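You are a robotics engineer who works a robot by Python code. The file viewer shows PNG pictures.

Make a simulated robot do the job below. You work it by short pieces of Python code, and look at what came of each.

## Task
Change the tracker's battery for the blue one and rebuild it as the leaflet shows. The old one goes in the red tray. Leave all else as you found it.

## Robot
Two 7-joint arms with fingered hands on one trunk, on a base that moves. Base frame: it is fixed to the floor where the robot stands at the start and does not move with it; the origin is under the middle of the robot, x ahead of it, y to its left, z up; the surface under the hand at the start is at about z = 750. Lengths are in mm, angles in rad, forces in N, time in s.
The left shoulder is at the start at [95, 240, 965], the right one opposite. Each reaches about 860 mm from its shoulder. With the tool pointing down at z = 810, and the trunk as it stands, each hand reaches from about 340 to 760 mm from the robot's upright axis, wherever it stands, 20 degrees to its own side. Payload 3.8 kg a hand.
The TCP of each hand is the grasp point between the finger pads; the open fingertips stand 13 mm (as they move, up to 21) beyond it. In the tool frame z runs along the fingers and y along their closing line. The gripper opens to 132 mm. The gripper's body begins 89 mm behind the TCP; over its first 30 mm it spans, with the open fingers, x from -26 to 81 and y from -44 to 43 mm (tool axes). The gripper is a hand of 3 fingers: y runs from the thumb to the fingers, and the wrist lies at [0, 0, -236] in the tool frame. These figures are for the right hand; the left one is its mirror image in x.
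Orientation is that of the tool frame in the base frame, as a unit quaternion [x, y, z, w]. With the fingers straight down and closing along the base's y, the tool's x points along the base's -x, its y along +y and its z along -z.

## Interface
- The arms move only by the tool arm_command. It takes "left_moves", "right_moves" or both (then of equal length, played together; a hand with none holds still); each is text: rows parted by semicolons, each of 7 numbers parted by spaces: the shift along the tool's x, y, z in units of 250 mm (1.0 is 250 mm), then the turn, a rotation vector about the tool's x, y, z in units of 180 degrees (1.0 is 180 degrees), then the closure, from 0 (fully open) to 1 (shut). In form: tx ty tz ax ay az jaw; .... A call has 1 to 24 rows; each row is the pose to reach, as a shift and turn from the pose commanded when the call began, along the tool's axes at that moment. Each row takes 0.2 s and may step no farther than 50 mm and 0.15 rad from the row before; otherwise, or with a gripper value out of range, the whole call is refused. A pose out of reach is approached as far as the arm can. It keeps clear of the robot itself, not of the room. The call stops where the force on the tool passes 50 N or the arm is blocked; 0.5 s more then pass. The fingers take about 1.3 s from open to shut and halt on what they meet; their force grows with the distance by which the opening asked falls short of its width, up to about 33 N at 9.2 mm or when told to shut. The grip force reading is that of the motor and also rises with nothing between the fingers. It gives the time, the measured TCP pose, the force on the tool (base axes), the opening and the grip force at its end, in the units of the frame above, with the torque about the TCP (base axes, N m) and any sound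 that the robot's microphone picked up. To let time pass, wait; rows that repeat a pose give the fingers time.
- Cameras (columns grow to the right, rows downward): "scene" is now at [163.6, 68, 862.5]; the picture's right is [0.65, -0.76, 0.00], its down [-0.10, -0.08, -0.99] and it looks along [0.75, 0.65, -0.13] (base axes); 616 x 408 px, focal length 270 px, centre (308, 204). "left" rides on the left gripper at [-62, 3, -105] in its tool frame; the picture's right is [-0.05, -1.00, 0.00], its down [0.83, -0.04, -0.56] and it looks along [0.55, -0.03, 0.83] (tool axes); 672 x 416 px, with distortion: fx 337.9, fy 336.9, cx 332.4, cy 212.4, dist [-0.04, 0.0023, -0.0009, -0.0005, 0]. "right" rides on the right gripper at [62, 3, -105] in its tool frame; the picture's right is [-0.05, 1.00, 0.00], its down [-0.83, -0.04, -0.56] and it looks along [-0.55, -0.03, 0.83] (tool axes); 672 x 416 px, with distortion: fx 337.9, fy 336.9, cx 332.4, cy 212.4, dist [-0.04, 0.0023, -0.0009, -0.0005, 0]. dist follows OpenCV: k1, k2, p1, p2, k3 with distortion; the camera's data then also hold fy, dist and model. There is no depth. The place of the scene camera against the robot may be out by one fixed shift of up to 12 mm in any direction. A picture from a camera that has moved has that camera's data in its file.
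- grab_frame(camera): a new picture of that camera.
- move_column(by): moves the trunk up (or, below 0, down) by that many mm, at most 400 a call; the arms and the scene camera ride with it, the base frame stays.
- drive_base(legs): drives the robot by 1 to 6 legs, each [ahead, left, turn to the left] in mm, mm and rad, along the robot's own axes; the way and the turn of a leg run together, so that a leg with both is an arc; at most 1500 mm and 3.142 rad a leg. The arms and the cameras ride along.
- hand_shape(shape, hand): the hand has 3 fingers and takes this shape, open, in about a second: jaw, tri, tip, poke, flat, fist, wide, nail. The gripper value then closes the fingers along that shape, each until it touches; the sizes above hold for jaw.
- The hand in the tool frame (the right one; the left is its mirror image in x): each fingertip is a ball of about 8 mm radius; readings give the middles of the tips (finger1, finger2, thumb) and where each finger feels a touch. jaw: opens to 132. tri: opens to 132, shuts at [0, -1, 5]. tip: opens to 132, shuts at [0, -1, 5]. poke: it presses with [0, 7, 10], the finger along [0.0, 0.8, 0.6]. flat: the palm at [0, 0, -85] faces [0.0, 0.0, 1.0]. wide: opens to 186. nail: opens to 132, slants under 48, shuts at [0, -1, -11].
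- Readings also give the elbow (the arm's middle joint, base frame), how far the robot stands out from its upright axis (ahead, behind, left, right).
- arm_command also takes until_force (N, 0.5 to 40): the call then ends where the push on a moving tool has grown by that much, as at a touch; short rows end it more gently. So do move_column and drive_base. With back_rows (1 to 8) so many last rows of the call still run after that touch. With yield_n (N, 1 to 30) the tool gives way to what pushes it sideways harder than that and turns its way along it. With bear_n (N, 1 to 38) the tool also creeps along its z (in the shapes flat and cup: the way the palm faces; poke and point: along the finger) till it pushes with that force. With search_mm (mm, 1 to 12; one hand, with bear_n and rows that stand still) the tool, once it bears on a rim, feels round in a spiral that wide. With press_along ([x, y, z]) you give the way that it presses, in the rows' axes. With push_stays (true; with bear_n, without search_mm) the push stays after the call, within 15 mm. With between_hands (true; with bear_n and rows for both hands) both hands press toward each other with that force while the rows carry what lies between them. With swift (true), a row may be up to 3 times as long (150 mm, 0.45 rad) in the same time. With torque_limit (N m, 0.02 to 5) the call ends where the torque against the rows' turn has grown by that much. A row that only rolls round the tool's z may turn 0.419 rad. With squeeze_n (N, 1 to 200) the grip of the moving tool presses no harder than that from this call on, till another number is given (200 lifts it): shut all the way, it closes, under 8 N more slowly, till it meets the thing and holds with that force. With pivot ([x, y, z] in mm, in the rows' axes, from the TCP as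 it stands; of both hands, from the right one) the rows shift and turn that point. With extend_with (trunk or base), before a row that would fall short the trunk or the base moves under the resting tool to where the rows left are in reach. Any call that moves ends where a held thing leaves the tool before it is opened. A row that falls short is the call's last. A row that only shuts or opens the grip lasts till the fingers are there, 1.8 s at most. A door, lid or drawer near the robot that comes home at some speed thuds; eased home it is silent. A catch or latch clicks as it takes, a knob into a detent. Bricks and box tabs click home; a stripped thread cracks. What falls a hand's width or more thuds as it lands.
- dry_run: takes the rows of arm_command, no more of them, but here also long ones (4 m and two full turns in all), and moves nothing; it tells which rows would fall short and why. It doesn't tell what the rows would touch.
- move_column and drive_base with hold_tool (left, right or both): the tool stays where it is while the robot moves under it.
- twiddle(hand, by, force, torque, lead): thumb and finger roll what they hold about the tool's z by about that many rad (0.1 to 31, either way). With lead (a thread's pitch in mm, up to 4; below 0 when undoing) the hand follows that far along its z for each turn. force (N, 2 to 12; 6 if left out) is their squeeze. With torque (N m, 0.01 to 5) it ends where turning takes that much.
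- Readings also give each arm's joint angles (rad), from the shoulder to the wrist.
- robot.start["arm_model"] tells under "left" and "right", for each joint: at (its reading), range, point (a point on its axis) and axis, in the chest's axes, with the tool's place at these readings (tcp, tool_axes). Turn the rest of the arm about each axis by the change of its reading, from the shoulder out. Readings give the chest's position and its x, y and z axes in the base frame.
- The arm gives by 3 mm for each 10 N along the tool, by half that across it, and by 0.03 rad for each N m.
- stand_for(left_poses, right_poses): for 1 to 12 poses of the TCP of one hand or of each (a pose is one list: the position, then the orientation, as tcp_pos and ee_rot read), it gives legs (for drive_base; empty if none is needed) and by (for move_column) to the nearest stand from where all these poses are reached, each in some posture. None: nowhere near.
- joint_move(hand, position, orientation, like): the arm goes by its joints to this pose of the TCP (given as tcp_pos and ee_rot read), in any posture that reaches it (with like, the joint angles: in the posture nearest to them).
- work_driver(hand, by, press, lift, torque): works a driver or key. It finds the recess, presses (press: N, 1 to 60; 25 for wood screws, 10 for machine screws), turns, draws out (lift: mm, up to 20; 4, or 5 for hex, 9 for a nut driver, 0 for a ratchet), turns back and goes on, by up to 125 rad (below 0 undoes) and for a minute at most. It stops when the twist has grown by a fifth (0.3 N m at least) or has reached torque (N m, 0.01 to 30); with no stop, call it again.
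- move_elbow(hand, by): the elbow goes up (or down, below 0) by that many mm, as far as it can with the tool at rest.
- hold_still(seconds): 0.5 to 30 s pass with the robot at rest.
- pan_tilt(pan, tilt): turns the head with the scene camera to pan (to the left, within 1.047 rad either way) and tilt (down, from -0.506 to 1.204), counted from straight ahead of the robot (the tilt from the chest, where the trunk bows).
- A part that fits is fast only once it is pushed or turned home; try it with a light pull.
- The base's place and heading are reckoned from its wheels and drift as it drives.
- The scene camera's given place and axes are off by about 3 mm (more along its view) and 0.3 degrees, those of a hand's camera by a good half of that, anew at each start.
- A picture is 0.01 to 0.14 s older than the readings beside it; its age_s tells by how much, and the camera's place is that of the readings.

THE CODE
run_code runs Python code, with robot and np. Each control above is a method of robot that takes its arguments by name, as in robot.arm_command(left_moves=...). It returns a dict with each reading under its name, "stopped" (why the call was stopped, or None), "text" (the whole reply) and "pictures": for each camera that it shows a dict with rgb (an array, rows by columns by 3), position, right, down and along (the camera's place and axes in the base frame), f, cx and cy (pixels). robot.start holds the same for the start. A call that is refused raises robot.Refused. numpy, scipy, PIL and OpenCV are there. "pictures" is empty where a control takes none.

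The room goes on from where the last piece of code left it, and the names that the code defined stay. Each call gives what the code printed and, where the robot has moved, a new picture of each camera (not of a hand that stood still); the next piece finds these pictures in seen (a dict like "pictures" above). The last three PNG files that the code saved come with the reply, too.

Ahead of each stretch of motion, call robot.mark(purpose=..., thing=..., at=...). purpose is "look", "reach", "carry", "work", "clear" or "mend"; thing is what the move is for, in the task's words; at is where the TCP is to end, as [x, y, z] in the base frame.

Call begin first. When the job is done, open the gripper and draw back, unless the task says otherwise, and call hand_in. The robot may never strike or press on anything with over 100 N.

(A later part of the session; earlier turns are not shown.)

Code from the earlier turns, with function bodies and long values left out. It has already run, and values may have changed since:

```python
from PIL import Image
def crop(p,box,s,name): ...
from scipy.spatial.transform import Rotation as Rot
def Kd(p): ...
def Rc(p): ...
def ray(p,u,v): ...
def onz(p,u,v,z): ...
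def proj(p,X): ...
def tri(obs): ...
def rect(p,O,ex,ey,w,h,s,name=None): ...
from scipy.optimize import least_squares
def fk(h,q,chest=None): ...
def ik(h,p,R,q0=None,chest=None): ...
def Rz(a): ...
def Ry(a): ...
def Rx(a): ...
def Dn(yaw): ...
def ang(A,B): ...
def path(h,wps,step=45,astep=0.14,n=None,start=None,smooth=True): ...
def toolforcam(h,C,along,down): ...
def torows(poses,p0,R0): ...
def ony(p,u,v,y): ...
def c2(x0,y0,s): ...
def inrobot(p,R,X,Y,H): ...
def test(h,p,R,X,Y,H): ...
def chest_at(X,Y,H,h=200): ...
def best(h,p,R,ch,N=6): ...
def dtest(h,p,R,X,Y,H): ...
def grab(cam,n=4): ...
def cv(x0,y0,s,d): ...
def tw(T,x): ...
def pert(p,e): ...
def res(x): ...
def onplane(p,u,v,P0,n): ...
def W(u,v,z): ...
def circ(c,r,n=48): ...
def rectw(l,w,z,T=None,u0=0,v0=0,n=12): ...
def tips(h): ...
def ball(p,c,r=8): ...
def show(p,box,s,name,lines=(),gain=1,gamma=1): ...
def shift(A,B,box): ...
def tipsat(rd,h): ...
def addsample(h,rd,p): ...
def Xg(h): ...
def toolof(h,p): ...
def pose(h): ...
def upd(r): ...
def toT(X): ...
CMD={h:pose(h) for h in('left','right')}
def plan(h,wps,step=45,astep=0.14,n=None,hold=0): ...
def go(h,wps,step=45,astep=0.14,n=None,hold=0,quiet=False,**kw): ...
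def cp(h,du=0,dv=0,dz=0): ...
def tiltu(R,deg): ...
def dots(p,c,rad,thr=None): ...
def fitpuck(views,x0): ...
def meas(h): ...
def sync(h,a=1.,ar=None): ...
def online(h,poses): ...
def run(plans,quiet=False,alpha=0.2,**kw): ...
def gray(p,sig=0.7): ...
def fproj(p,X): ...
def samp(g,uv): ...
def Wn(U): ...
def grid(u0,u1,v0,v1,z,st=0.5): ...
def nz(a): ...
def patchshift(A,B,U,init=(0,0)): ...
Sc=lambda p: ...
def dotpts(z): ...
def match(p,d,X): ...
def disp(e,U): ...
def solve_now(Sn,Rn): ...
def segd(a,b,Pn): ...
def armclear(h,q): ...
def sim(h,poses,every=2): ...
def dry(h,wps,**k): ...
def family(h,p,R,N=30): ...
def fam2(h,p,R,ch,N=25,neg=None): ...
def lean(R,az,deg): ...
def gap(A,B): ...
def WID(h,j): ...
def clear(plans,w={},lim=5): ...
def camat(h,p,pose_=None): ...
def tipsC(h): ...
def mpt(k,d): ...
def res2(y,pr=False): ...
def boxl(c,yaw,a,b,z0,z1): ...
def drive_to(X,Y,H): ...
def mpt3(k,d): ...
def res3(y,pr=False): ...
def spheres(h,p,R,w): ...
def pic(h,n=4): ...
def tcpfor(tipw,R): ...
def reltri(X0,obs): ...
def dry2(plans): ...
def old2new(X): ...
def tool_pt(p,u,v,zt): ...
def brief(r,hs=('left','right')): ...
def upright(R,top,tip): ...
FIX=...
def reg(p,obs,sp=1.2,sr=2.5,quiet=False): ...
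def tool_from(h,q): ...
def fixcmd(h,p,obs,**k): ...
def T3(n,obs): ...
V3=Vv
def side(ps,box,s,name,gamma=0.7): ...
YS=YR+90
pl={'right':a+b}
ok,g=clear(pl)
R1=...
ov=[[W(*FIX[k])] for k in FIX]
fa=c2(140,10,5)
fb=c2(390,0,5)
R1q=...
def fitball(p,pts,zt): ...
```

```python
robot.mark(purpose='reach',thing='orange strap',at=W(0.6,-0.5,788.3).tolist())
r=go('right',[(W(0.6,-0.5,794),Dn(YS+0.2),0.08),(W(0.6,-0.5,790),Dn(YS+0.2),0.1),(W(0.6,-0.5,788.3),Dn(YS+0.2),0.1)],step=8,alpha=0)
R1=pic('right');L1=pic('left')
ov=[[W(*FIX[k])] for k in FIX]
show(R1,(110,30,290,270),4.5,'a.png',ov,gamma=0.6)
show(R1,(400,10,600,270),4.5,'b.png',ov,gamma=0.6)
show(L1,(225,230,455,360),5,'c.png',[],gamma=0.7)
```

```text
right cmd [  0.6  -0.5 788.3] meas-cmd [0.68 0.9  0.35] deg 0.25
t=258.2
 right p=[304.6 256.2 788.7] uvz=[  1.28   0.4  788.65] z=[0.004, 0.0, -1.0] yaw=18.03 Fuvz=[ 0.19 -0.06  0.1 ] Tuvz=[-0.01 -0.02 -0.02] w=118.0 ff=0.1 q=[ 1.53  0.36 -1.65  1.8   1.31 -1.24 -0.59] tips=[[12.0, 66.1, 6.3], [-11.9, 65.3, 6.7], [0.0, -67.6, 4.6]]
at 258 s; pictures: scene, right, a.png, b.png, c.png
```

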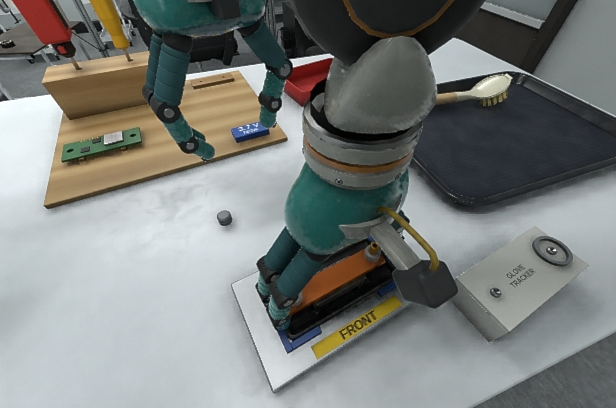

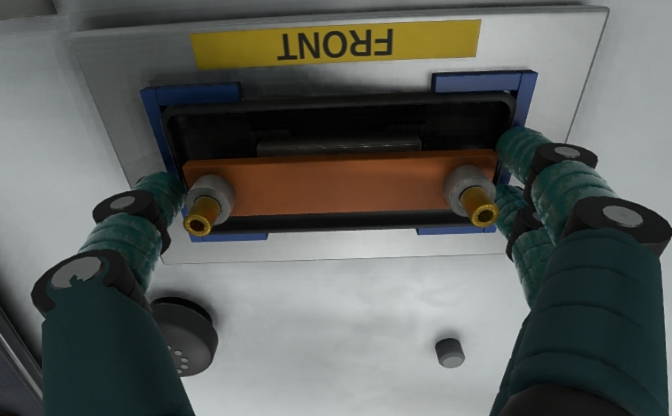

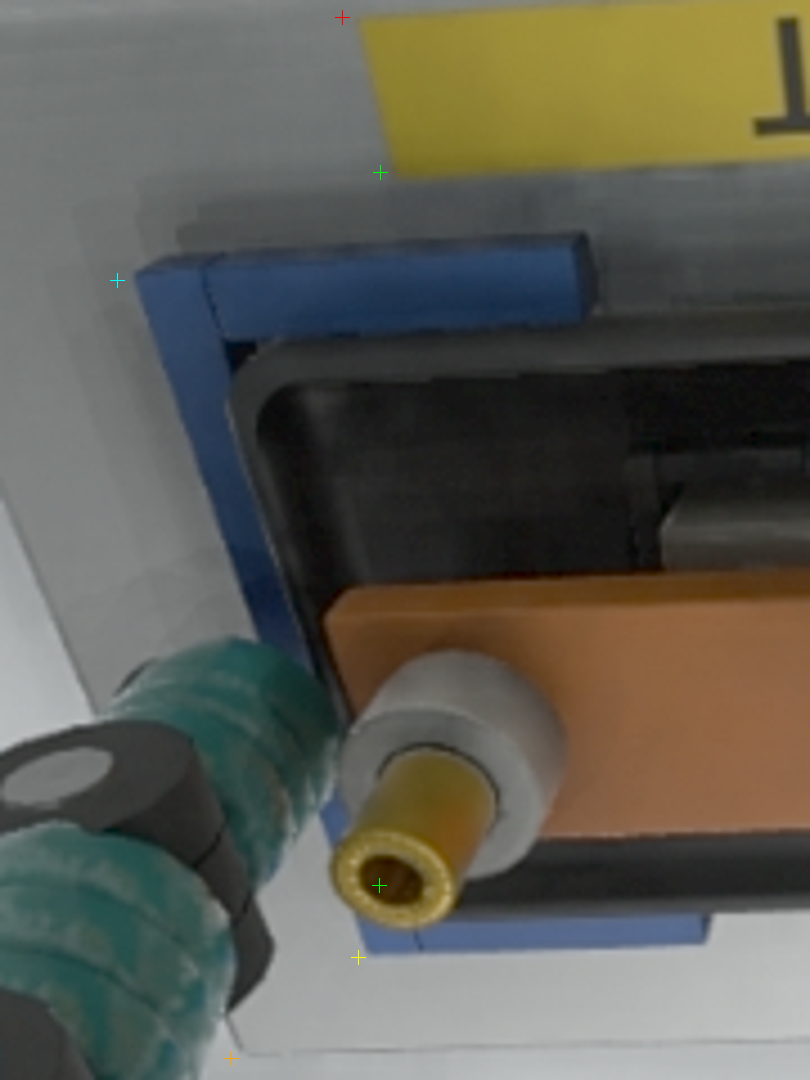

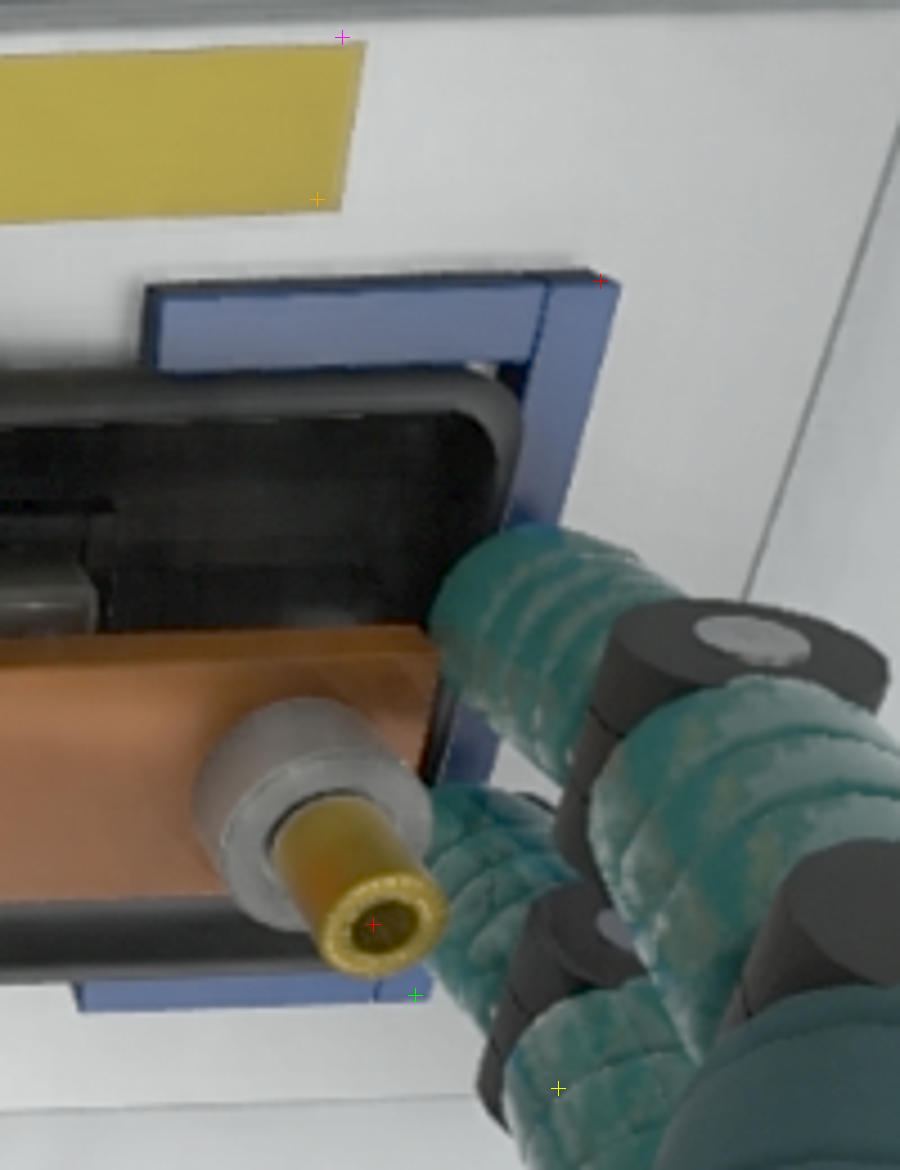

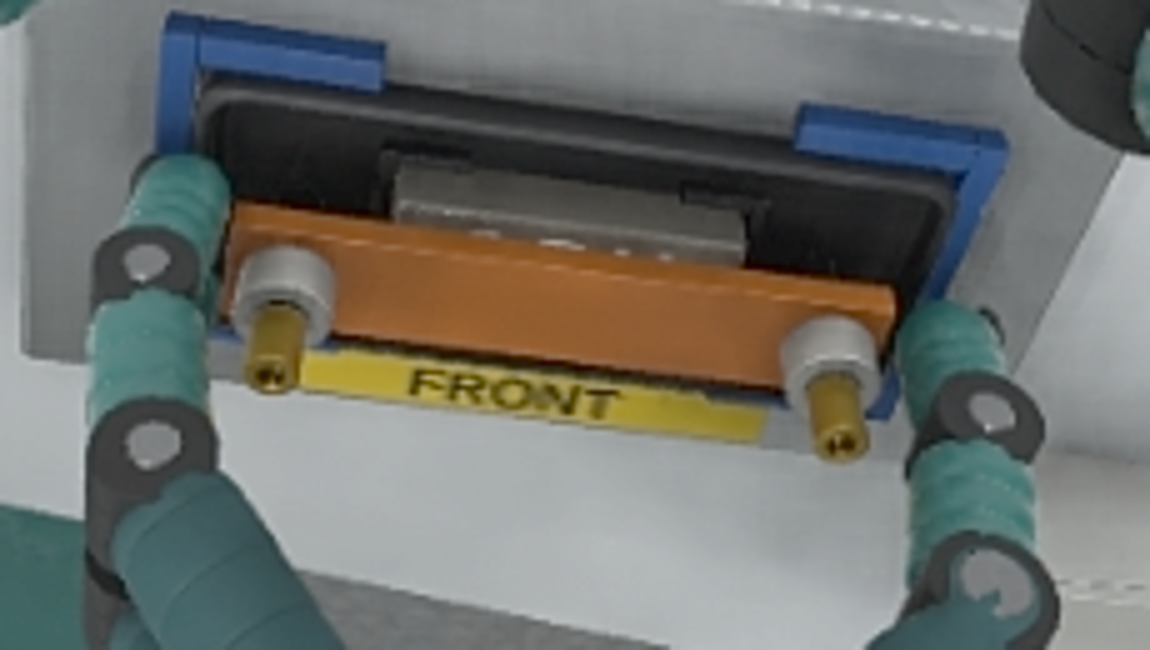

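```python
fa=c2(110,30,4.5);fb=c2(400,10,4.5)
R1q=fixcmd('right',R1,{'poR':fa(393,879),'blFR':fa(135,274),'blBR':fa(366,954),'lbFR':fa(359,17),'lbBR':fa(399,179),'poL':fb(383,924),'blFL':fb(621,285),'blBL':fb(429,1000),'lbFL':fb(365,41),'lbBL':fb(339,209),'plBR':fa(243,1053)})
print([toT(t) for t in tipsC('right')])
for nm,uv,z in(('strapFR',fa(324,618),784.7),('strapFL',fb(441,650),784.7),('back',fa(680,834),784.7),('back',fb(100,898),784.7)):
    print(nm,toT(onz(R1q,*uv,z)))
t,Rr=R1q['tool']
for zt in (5,6.5):
    x=fitball(R1q,[fb(*q) for q in((430,615),(440,582),(475,542),(520,525),(570,528),(447,668))],zt)[0];print(toT(t+Rr@[x[0],x[1],zt]),x[2])
x=fitball(R1q,[fa(*q) for q in((338,745),(325,695),(285,655),(235,637),(190,645),(330,795))],4.6)[0];print(toT(t+Rr@[x[0],x[1],4.6]),x[2])
```

```text
reg [-0.37  0.11 -0.01  1.19 -5.   -6.42] cam shift uvz [0.38 0.07 0.06] max px 1.77
right true uvz [  1.63  -0.59 788.29] was [  0.6  -0.5 788.3] rot deg [-0.09 -0.44  0.15]
[array([-64.35, -13.  , 781.5 ]), array([-63.69,  10.9 , 781.07]), array([ 69.26,  -0.19, 784.2 ])]
strapFR [ 56.38 -11.34 784.7 ]
strapFL [-56.   -11.68 784.7 ]
back [ 31.1   10.65 784.7 ]
back [-31.62  10.48 784.7 ]
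[-63.1  -13.65 782.81] 6.934639412386906
[-63.94 -12.99 781.3 ] 7.0287931462164535
[ 68.59   0.34 784.2 ] 9.01641214882177
at 258 s; pictures: none, as the robot has not moved
```

```python
p=cp('right',-0.9,0.1,0.0);Rr=Rot.from_rotvec(V3*np.radians(0.45)).as_matrix()@CMD['right'][1]
robot.mark(purpose='reach',thing='orange strap',at=p.tolist())
r=run({'right':[(p,Rr,0.1),(p,Rr,1.0),(p,Rr,1.0)]},squeeze_n=10,alpha=0)
Rs2=pic('right');Ls2=pic('left');Ss2=pic('scene');STR_ON=CMD['right']
side([R1,Rs2],(130,100,580,260),2.8,'a.png');side([L1,Ls2],(225,240,455,340),5,'b.png')
```

```text
right cmd [  0.73  -0.49 788.29] meas-cmd [-0.92  0.64  0.75] deg 0.49
t=259.5
 right p=[303.9 257.5 789. ] uvz=[ -0.19   0.15 789.04] z=[-0.008, -0.004, -1.0] yaw=18.00 Fuvz=[-1.34  0.05  0.24] Tuvz=[ 0.02  0.04 -0.03] w=106.6 ff=10.3 q=[ 1.52  0.36 -1.65  1.79  1.32 -1.23 -0.6 ] tips=[[12.3, 60.8, 5.0], [-12.3, 60.9, 4.6], [0.0, -62.7, 4.2]]
  | right_touch: [[12.2, 55.2, 5.9], [-10.1, 55.2, 5.0], [-0.2, -57.1, 3.2]]
at 260 s; pictures: scene, right, a.png, b.png
```

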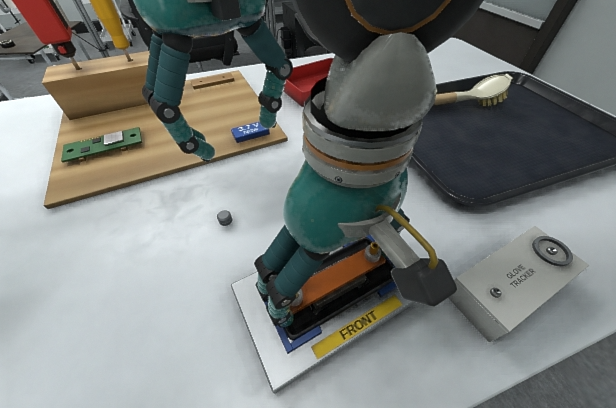

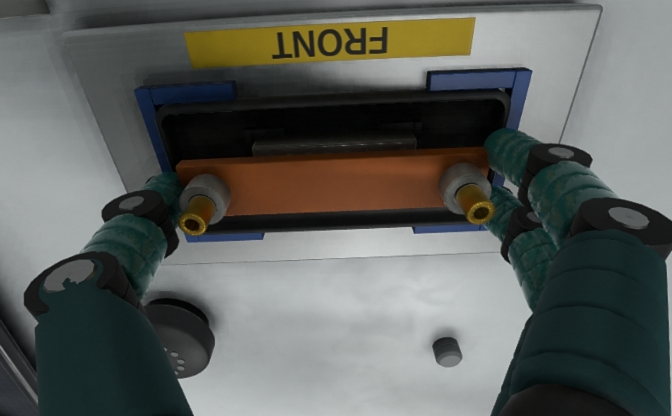

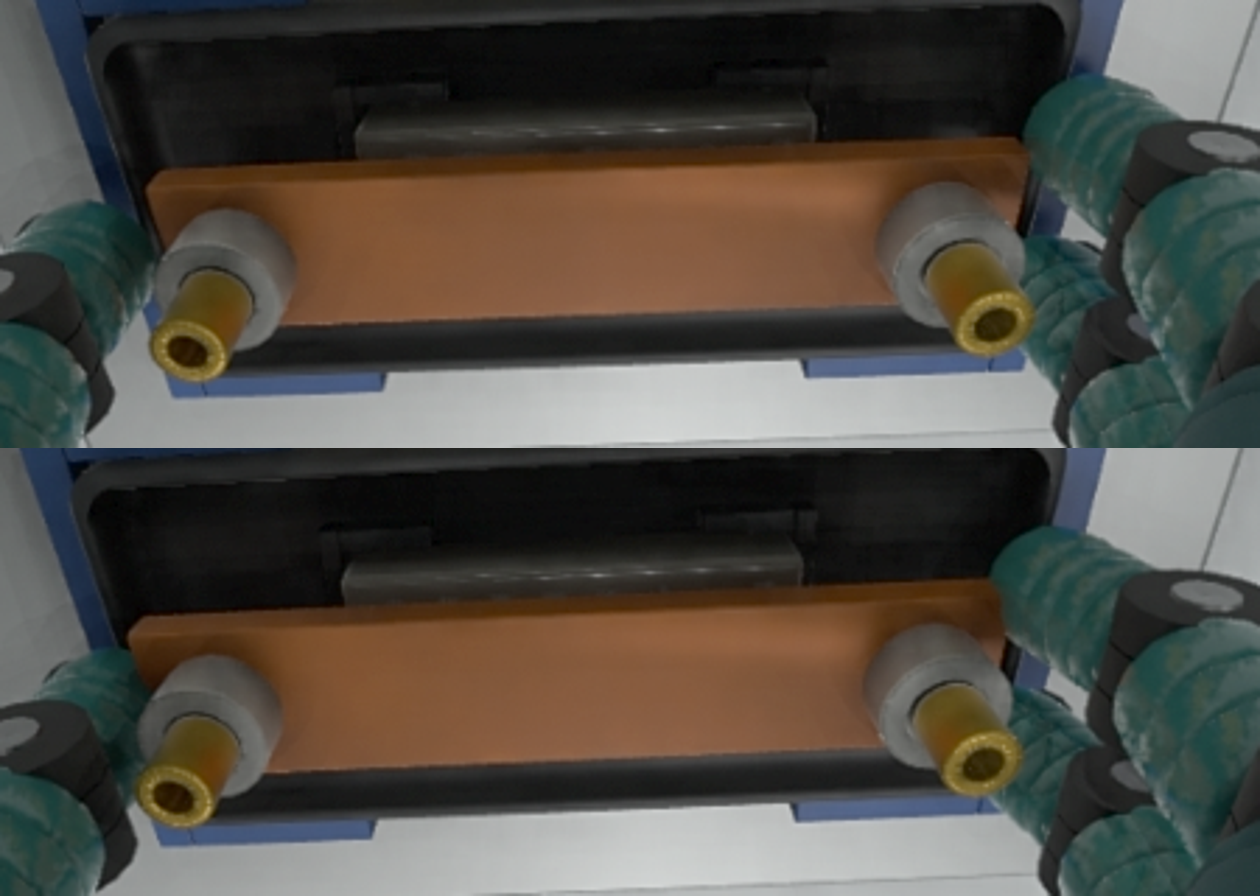

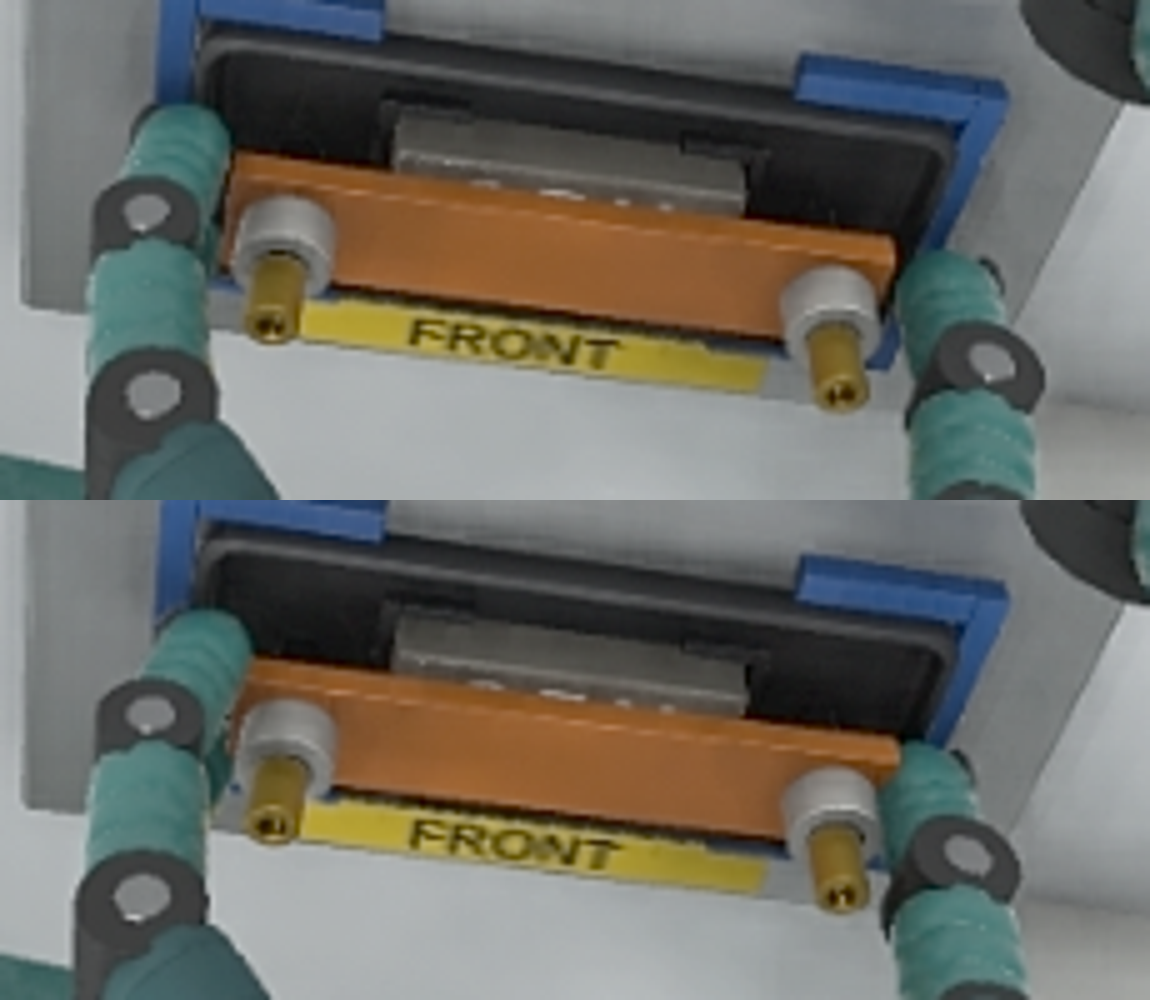

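```python
robot.mark(purpose='work',thing='orange strap',at=cp('right',-0.7,0,6).tolist())
r=go('right',[(cp('right',-0.5,0,1),CMD['right'][1],1.0),(cp('right',-0.7,0,6),CMD['right'][1],1.0)],step=2,alpha=0)
Rs3=pic('right');Ls3=pic('left');Ss3=pic('scene')
side([Rs2,Rs3],(130,100,580,260),2.8,'a.png');side([Ls2,Ls3],(225,240,455,340),5,'b.png')
```

```text
right cmd [  0.03  -0.49 794.29] meas-cmd [-0.59  0.23  0.22] deg 0.47
t=260.6
 right p=[303.4 257.7 794.5] uvz=[ -0.56  -0.26 794.51] z=[-0.008, -0.004, -1.0] yaw=17.96 Fuvz=[-0.11  0.98  0.  ] Tuvz=[ 0.02 -0.01 -0.03] w=105.7 ff=10.1 q=[ 1.53  0.37 -1.64  1.81  1.33 -1.24 -0.59] tips=[[12.3, 60.8, 5.0], [-11.8, 60.2, 4.9], [-0.2, -62.9, 3.9]]
  | right_touch: [[11.7, 54.4, 4.9], [-10.7, 54.7, 4.6], [-0.7, -57.3, 3.5]]
at 261 s; pictures: scene, right, a.png, b.png
```

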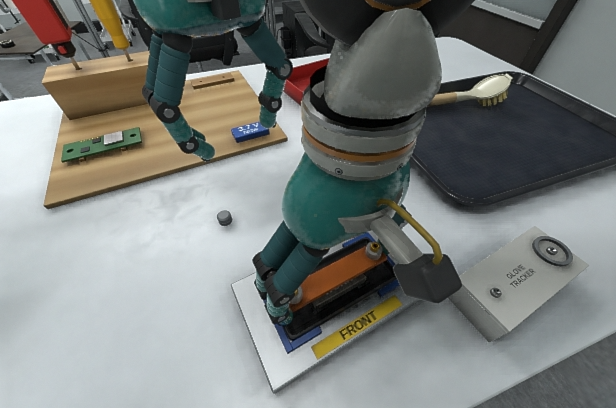

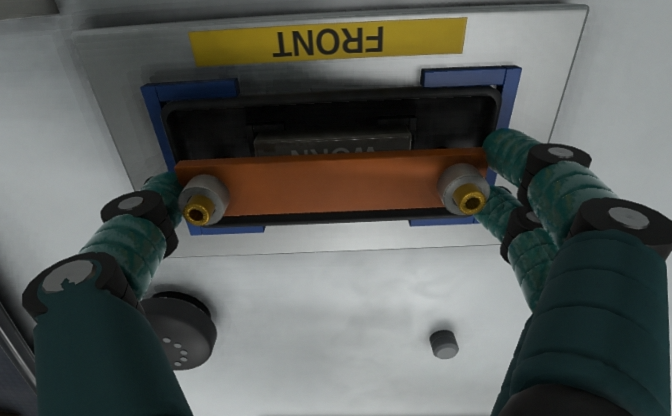

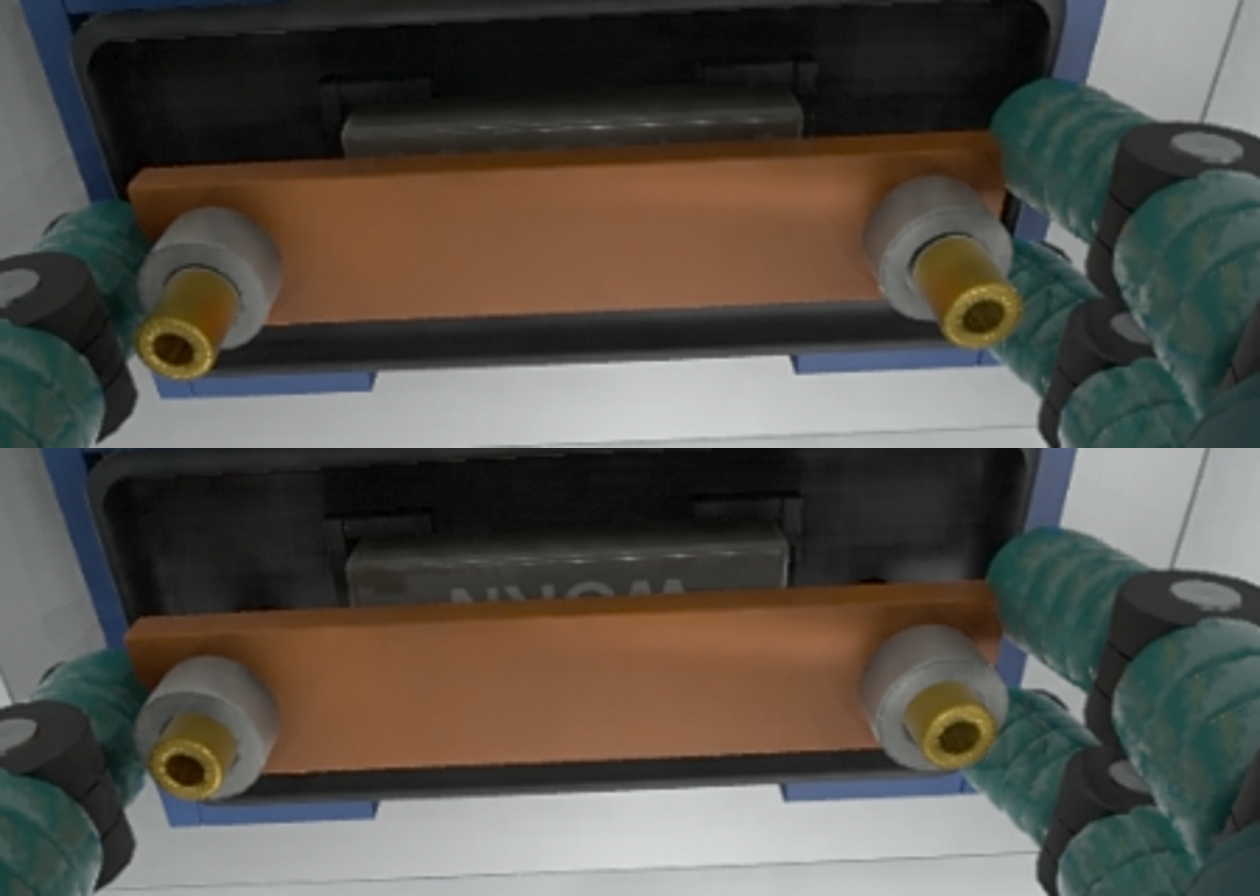

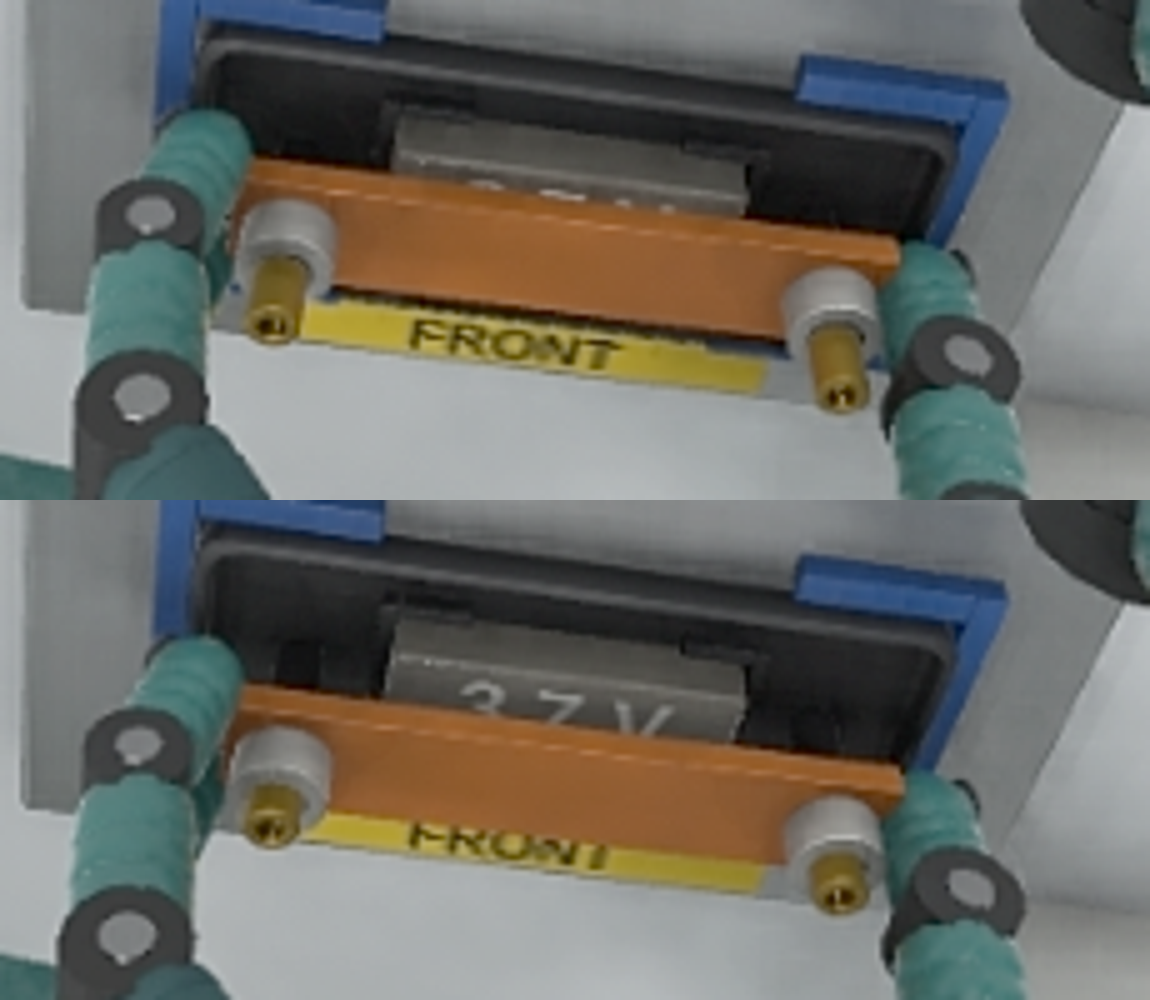

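```python
robot.mark(purpose='work',thing='orange strap',at=cp('right',0,0.3,24).tolist())
r=go('right',[(cp('right',0,0.3,6),CMD['right'][1],1.0)],step=2,alpha=0)
Rs4=pic('right');Ls4=pic('left');Ss4=pic('scene');STR_12=CMD['right']
show(Rs4,(165,150,255,240),10,'a.png',gamma=0.7);show(Rs4,(415,135,505,225),10,'b.png',gamma=0.7)
show(Ls4,(235,255,435,345),6,'c.png',gamma=0.7)
```

```text
right cmd [  0.03  -0.19 800.29] meas-cmd [-0.74  0.43  0.48] deg 0.52
t=261.7
 right p=[303.9 258.  800.8] uvz=[ -0.71   0.24 800.77] z=[-0.009, -0.002, -1.0] yaw=17.94 Fuvz=[-0.04  1.17 -0.5 ] Tuvz=[ 0.05 -0.02 -0.04] w=105.6 ff=10.3 q=[ 1.54  0.38 -1.63  1.81  1.34 -1.25 -0.59] tips=[[12.3, 60.8, 5.0], [-11.8, 60.2, 4.9], [-0.2, -62.9, 3.9]]
  | right_touch: [[12.2, 54.6, 5.1], [-10.9, 54.7, 4.7], [-0.1, -56.7, 3.8]]
at 262 s; pictures: scene, right, a.png, b.png, c.png
```

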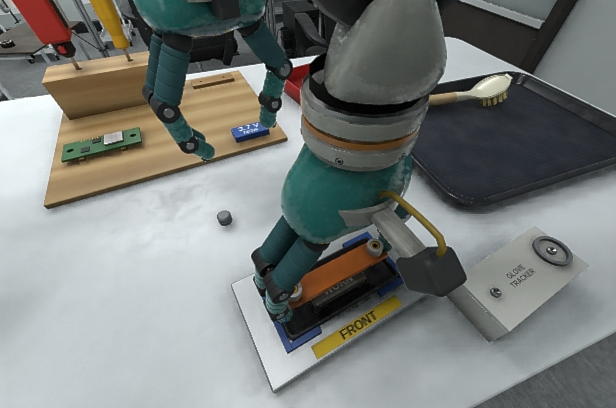

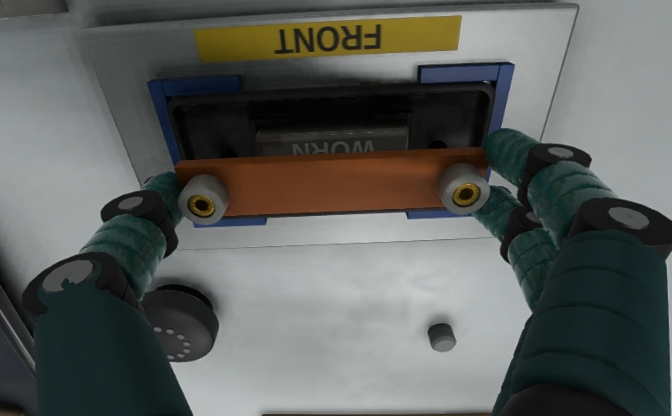

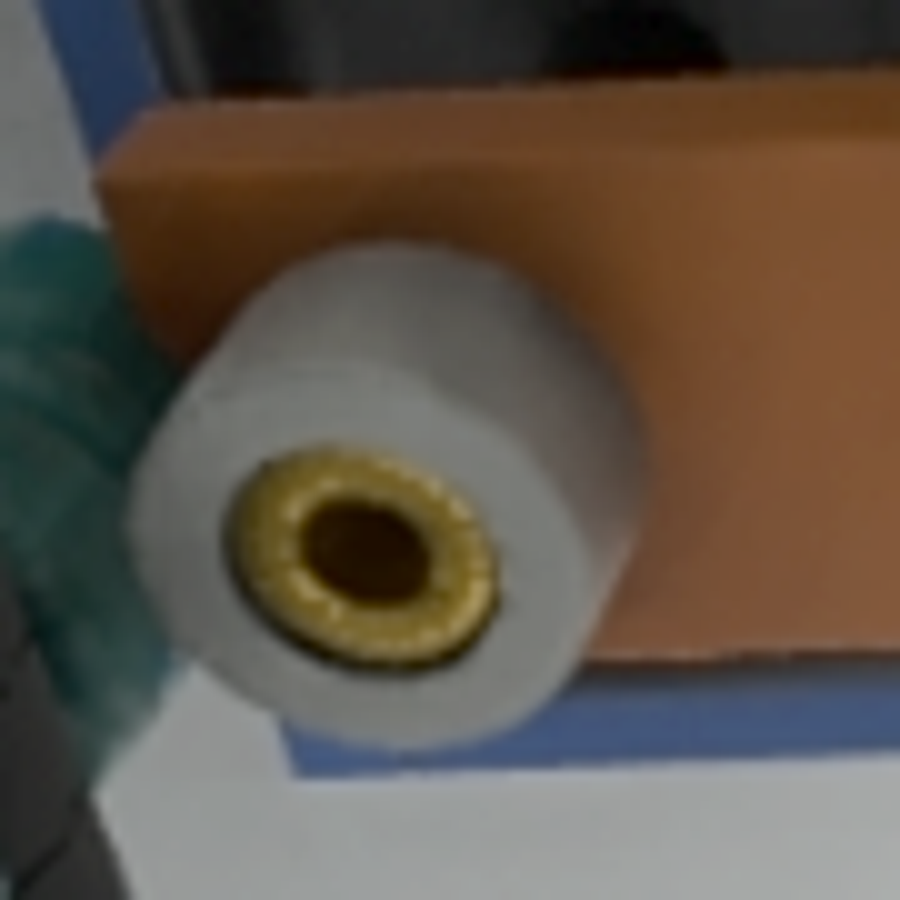

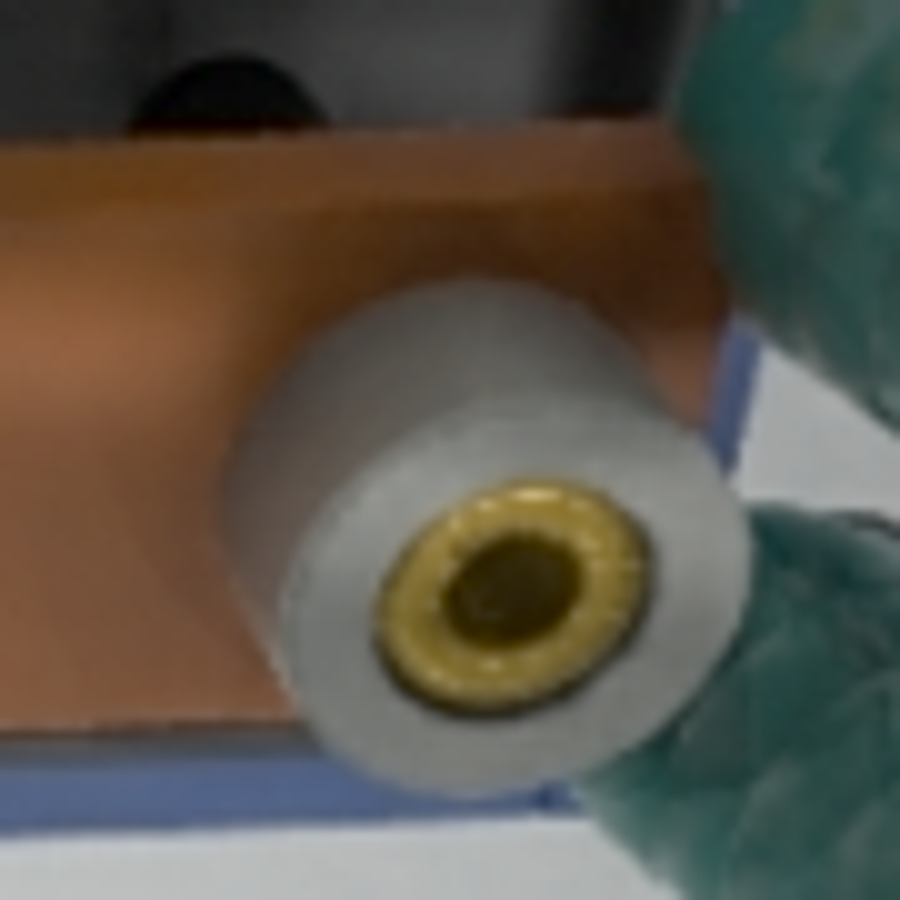

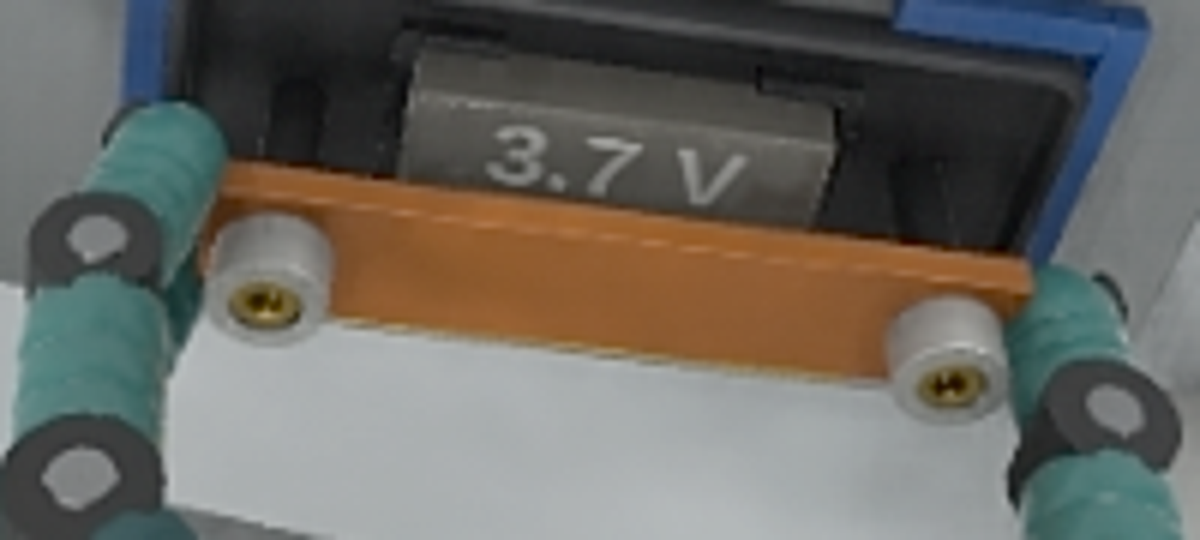

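```python
robot.mark(purpose='work',thing='orange strap',at=cp('right',0,0.1,17.5).tolist())
r=go('right',[(cp('right',0,0.1,17.5),CMD['right'][1],1.0)],step=3,alpha=0)
Rs5=pic('right');Ls5=pic('left');Ss5=pic('scene');STR_UP=CMD['right']
side([Rs4,Rs5],(130,60,580,260),2.6,'a.png');side([Ls4,Ls5],(225,250,455,365),5,'b.png')
```

```text
right cmd [  0.03  -0.09 817.79] meas-cmd [ 0.02  0.6  -0.01] deg 0.48
t=263.2
 right p=[304.4 257.4 817.8] uvz=[  0.05   0.51 817.77] z=[-0.008, -0.003, -1.0] yaw=18.06 Fuvz=[ 0.15  0.79 -0.1 ] Tuvz=[-0.01  0.03 -0.03] w=105.6 ff=10.5 q=[ 1.57  0.39 -1.6   1.84  1.37 -1.27 -0.59] tips=[[12.3, 60.8, 5.0], [-11.8, 60.2, 4.9], [-0.2, -62.9, 3.9]]
  | right_touch: [[12.8, 55.0, 4.9], [-9.8, 54.8, 5.1], [0.0, -56.5, 3.0]]
at 263 s; pictures: scene, right, a.png, b.png
```

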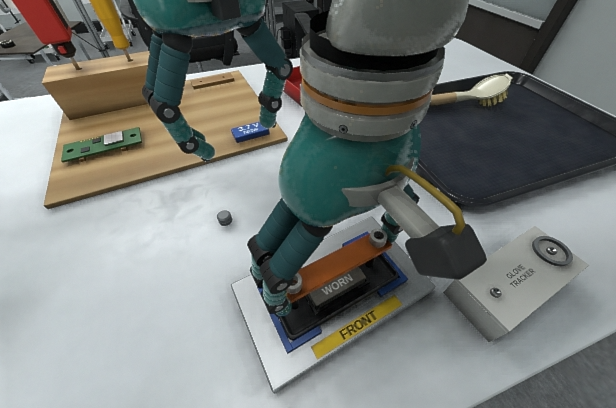

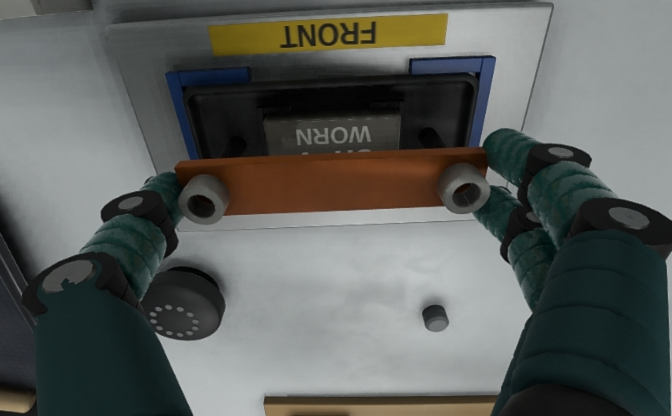

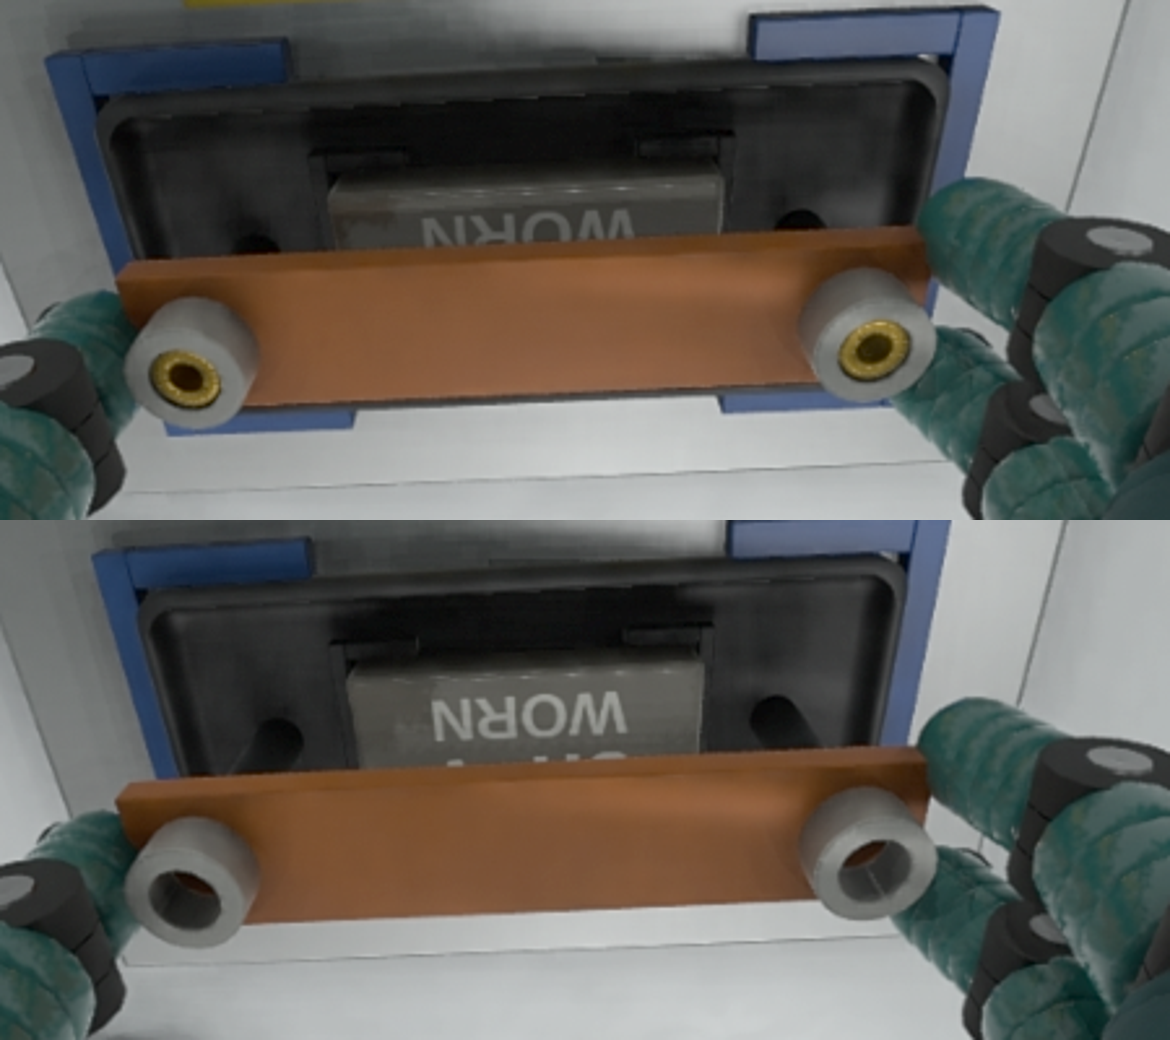

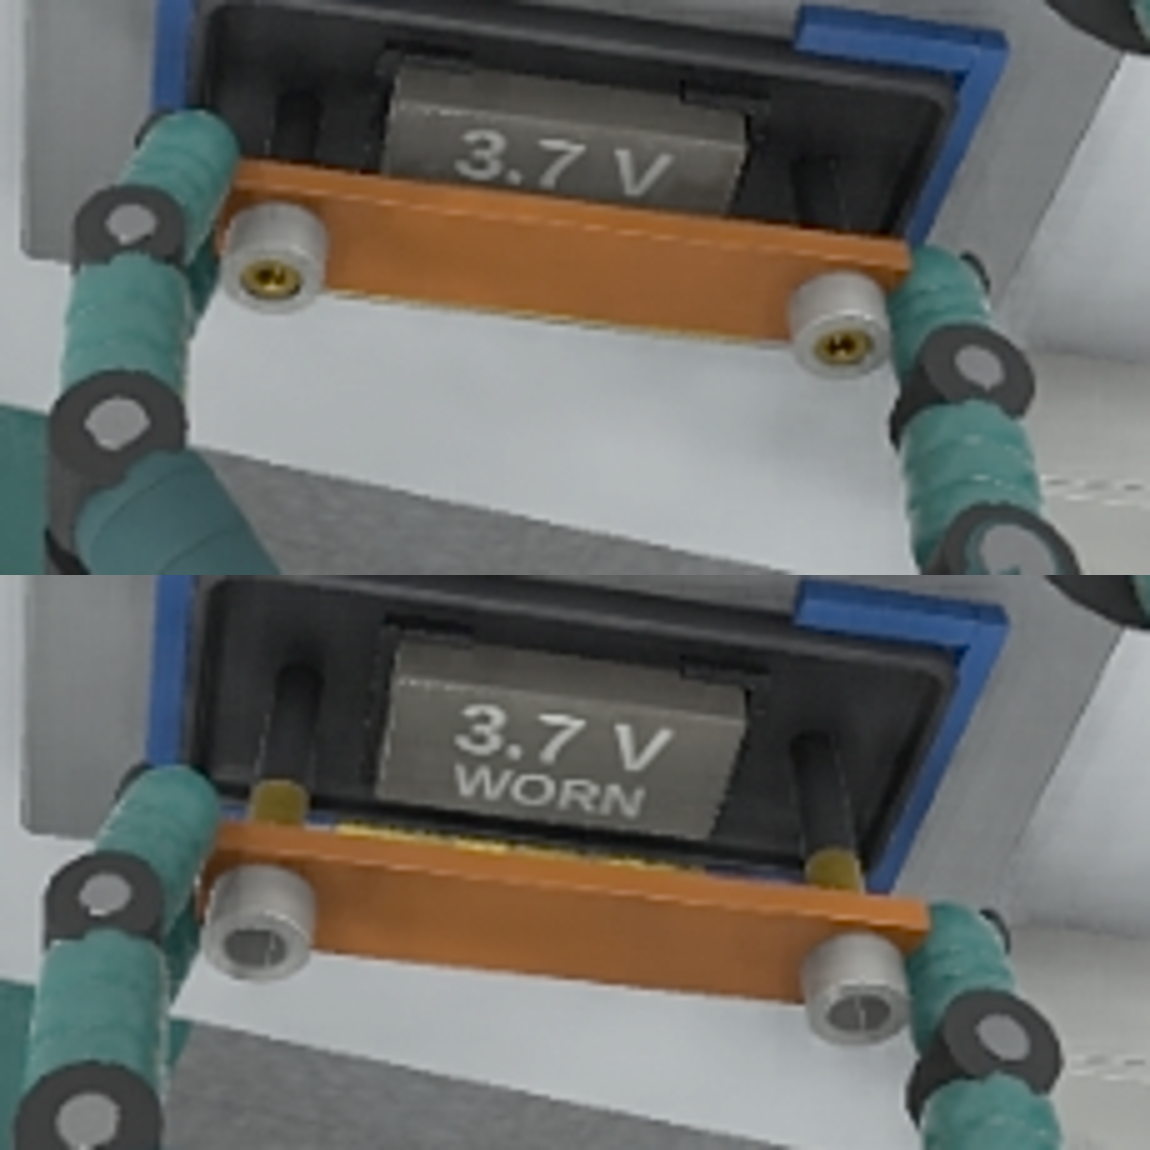

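```python
show(Rs5,(150,40,350,170),6,'a.png',gamma=0.5);show(Rs5,(330,30,510,160),6.5,'b.png',gamma=0.5)
show(Ls5,(250,225,440,330),6.5,'c.png',gamma=0.5)
```

```text
at 263 s; pictures: a.png, b.png, c.png
```

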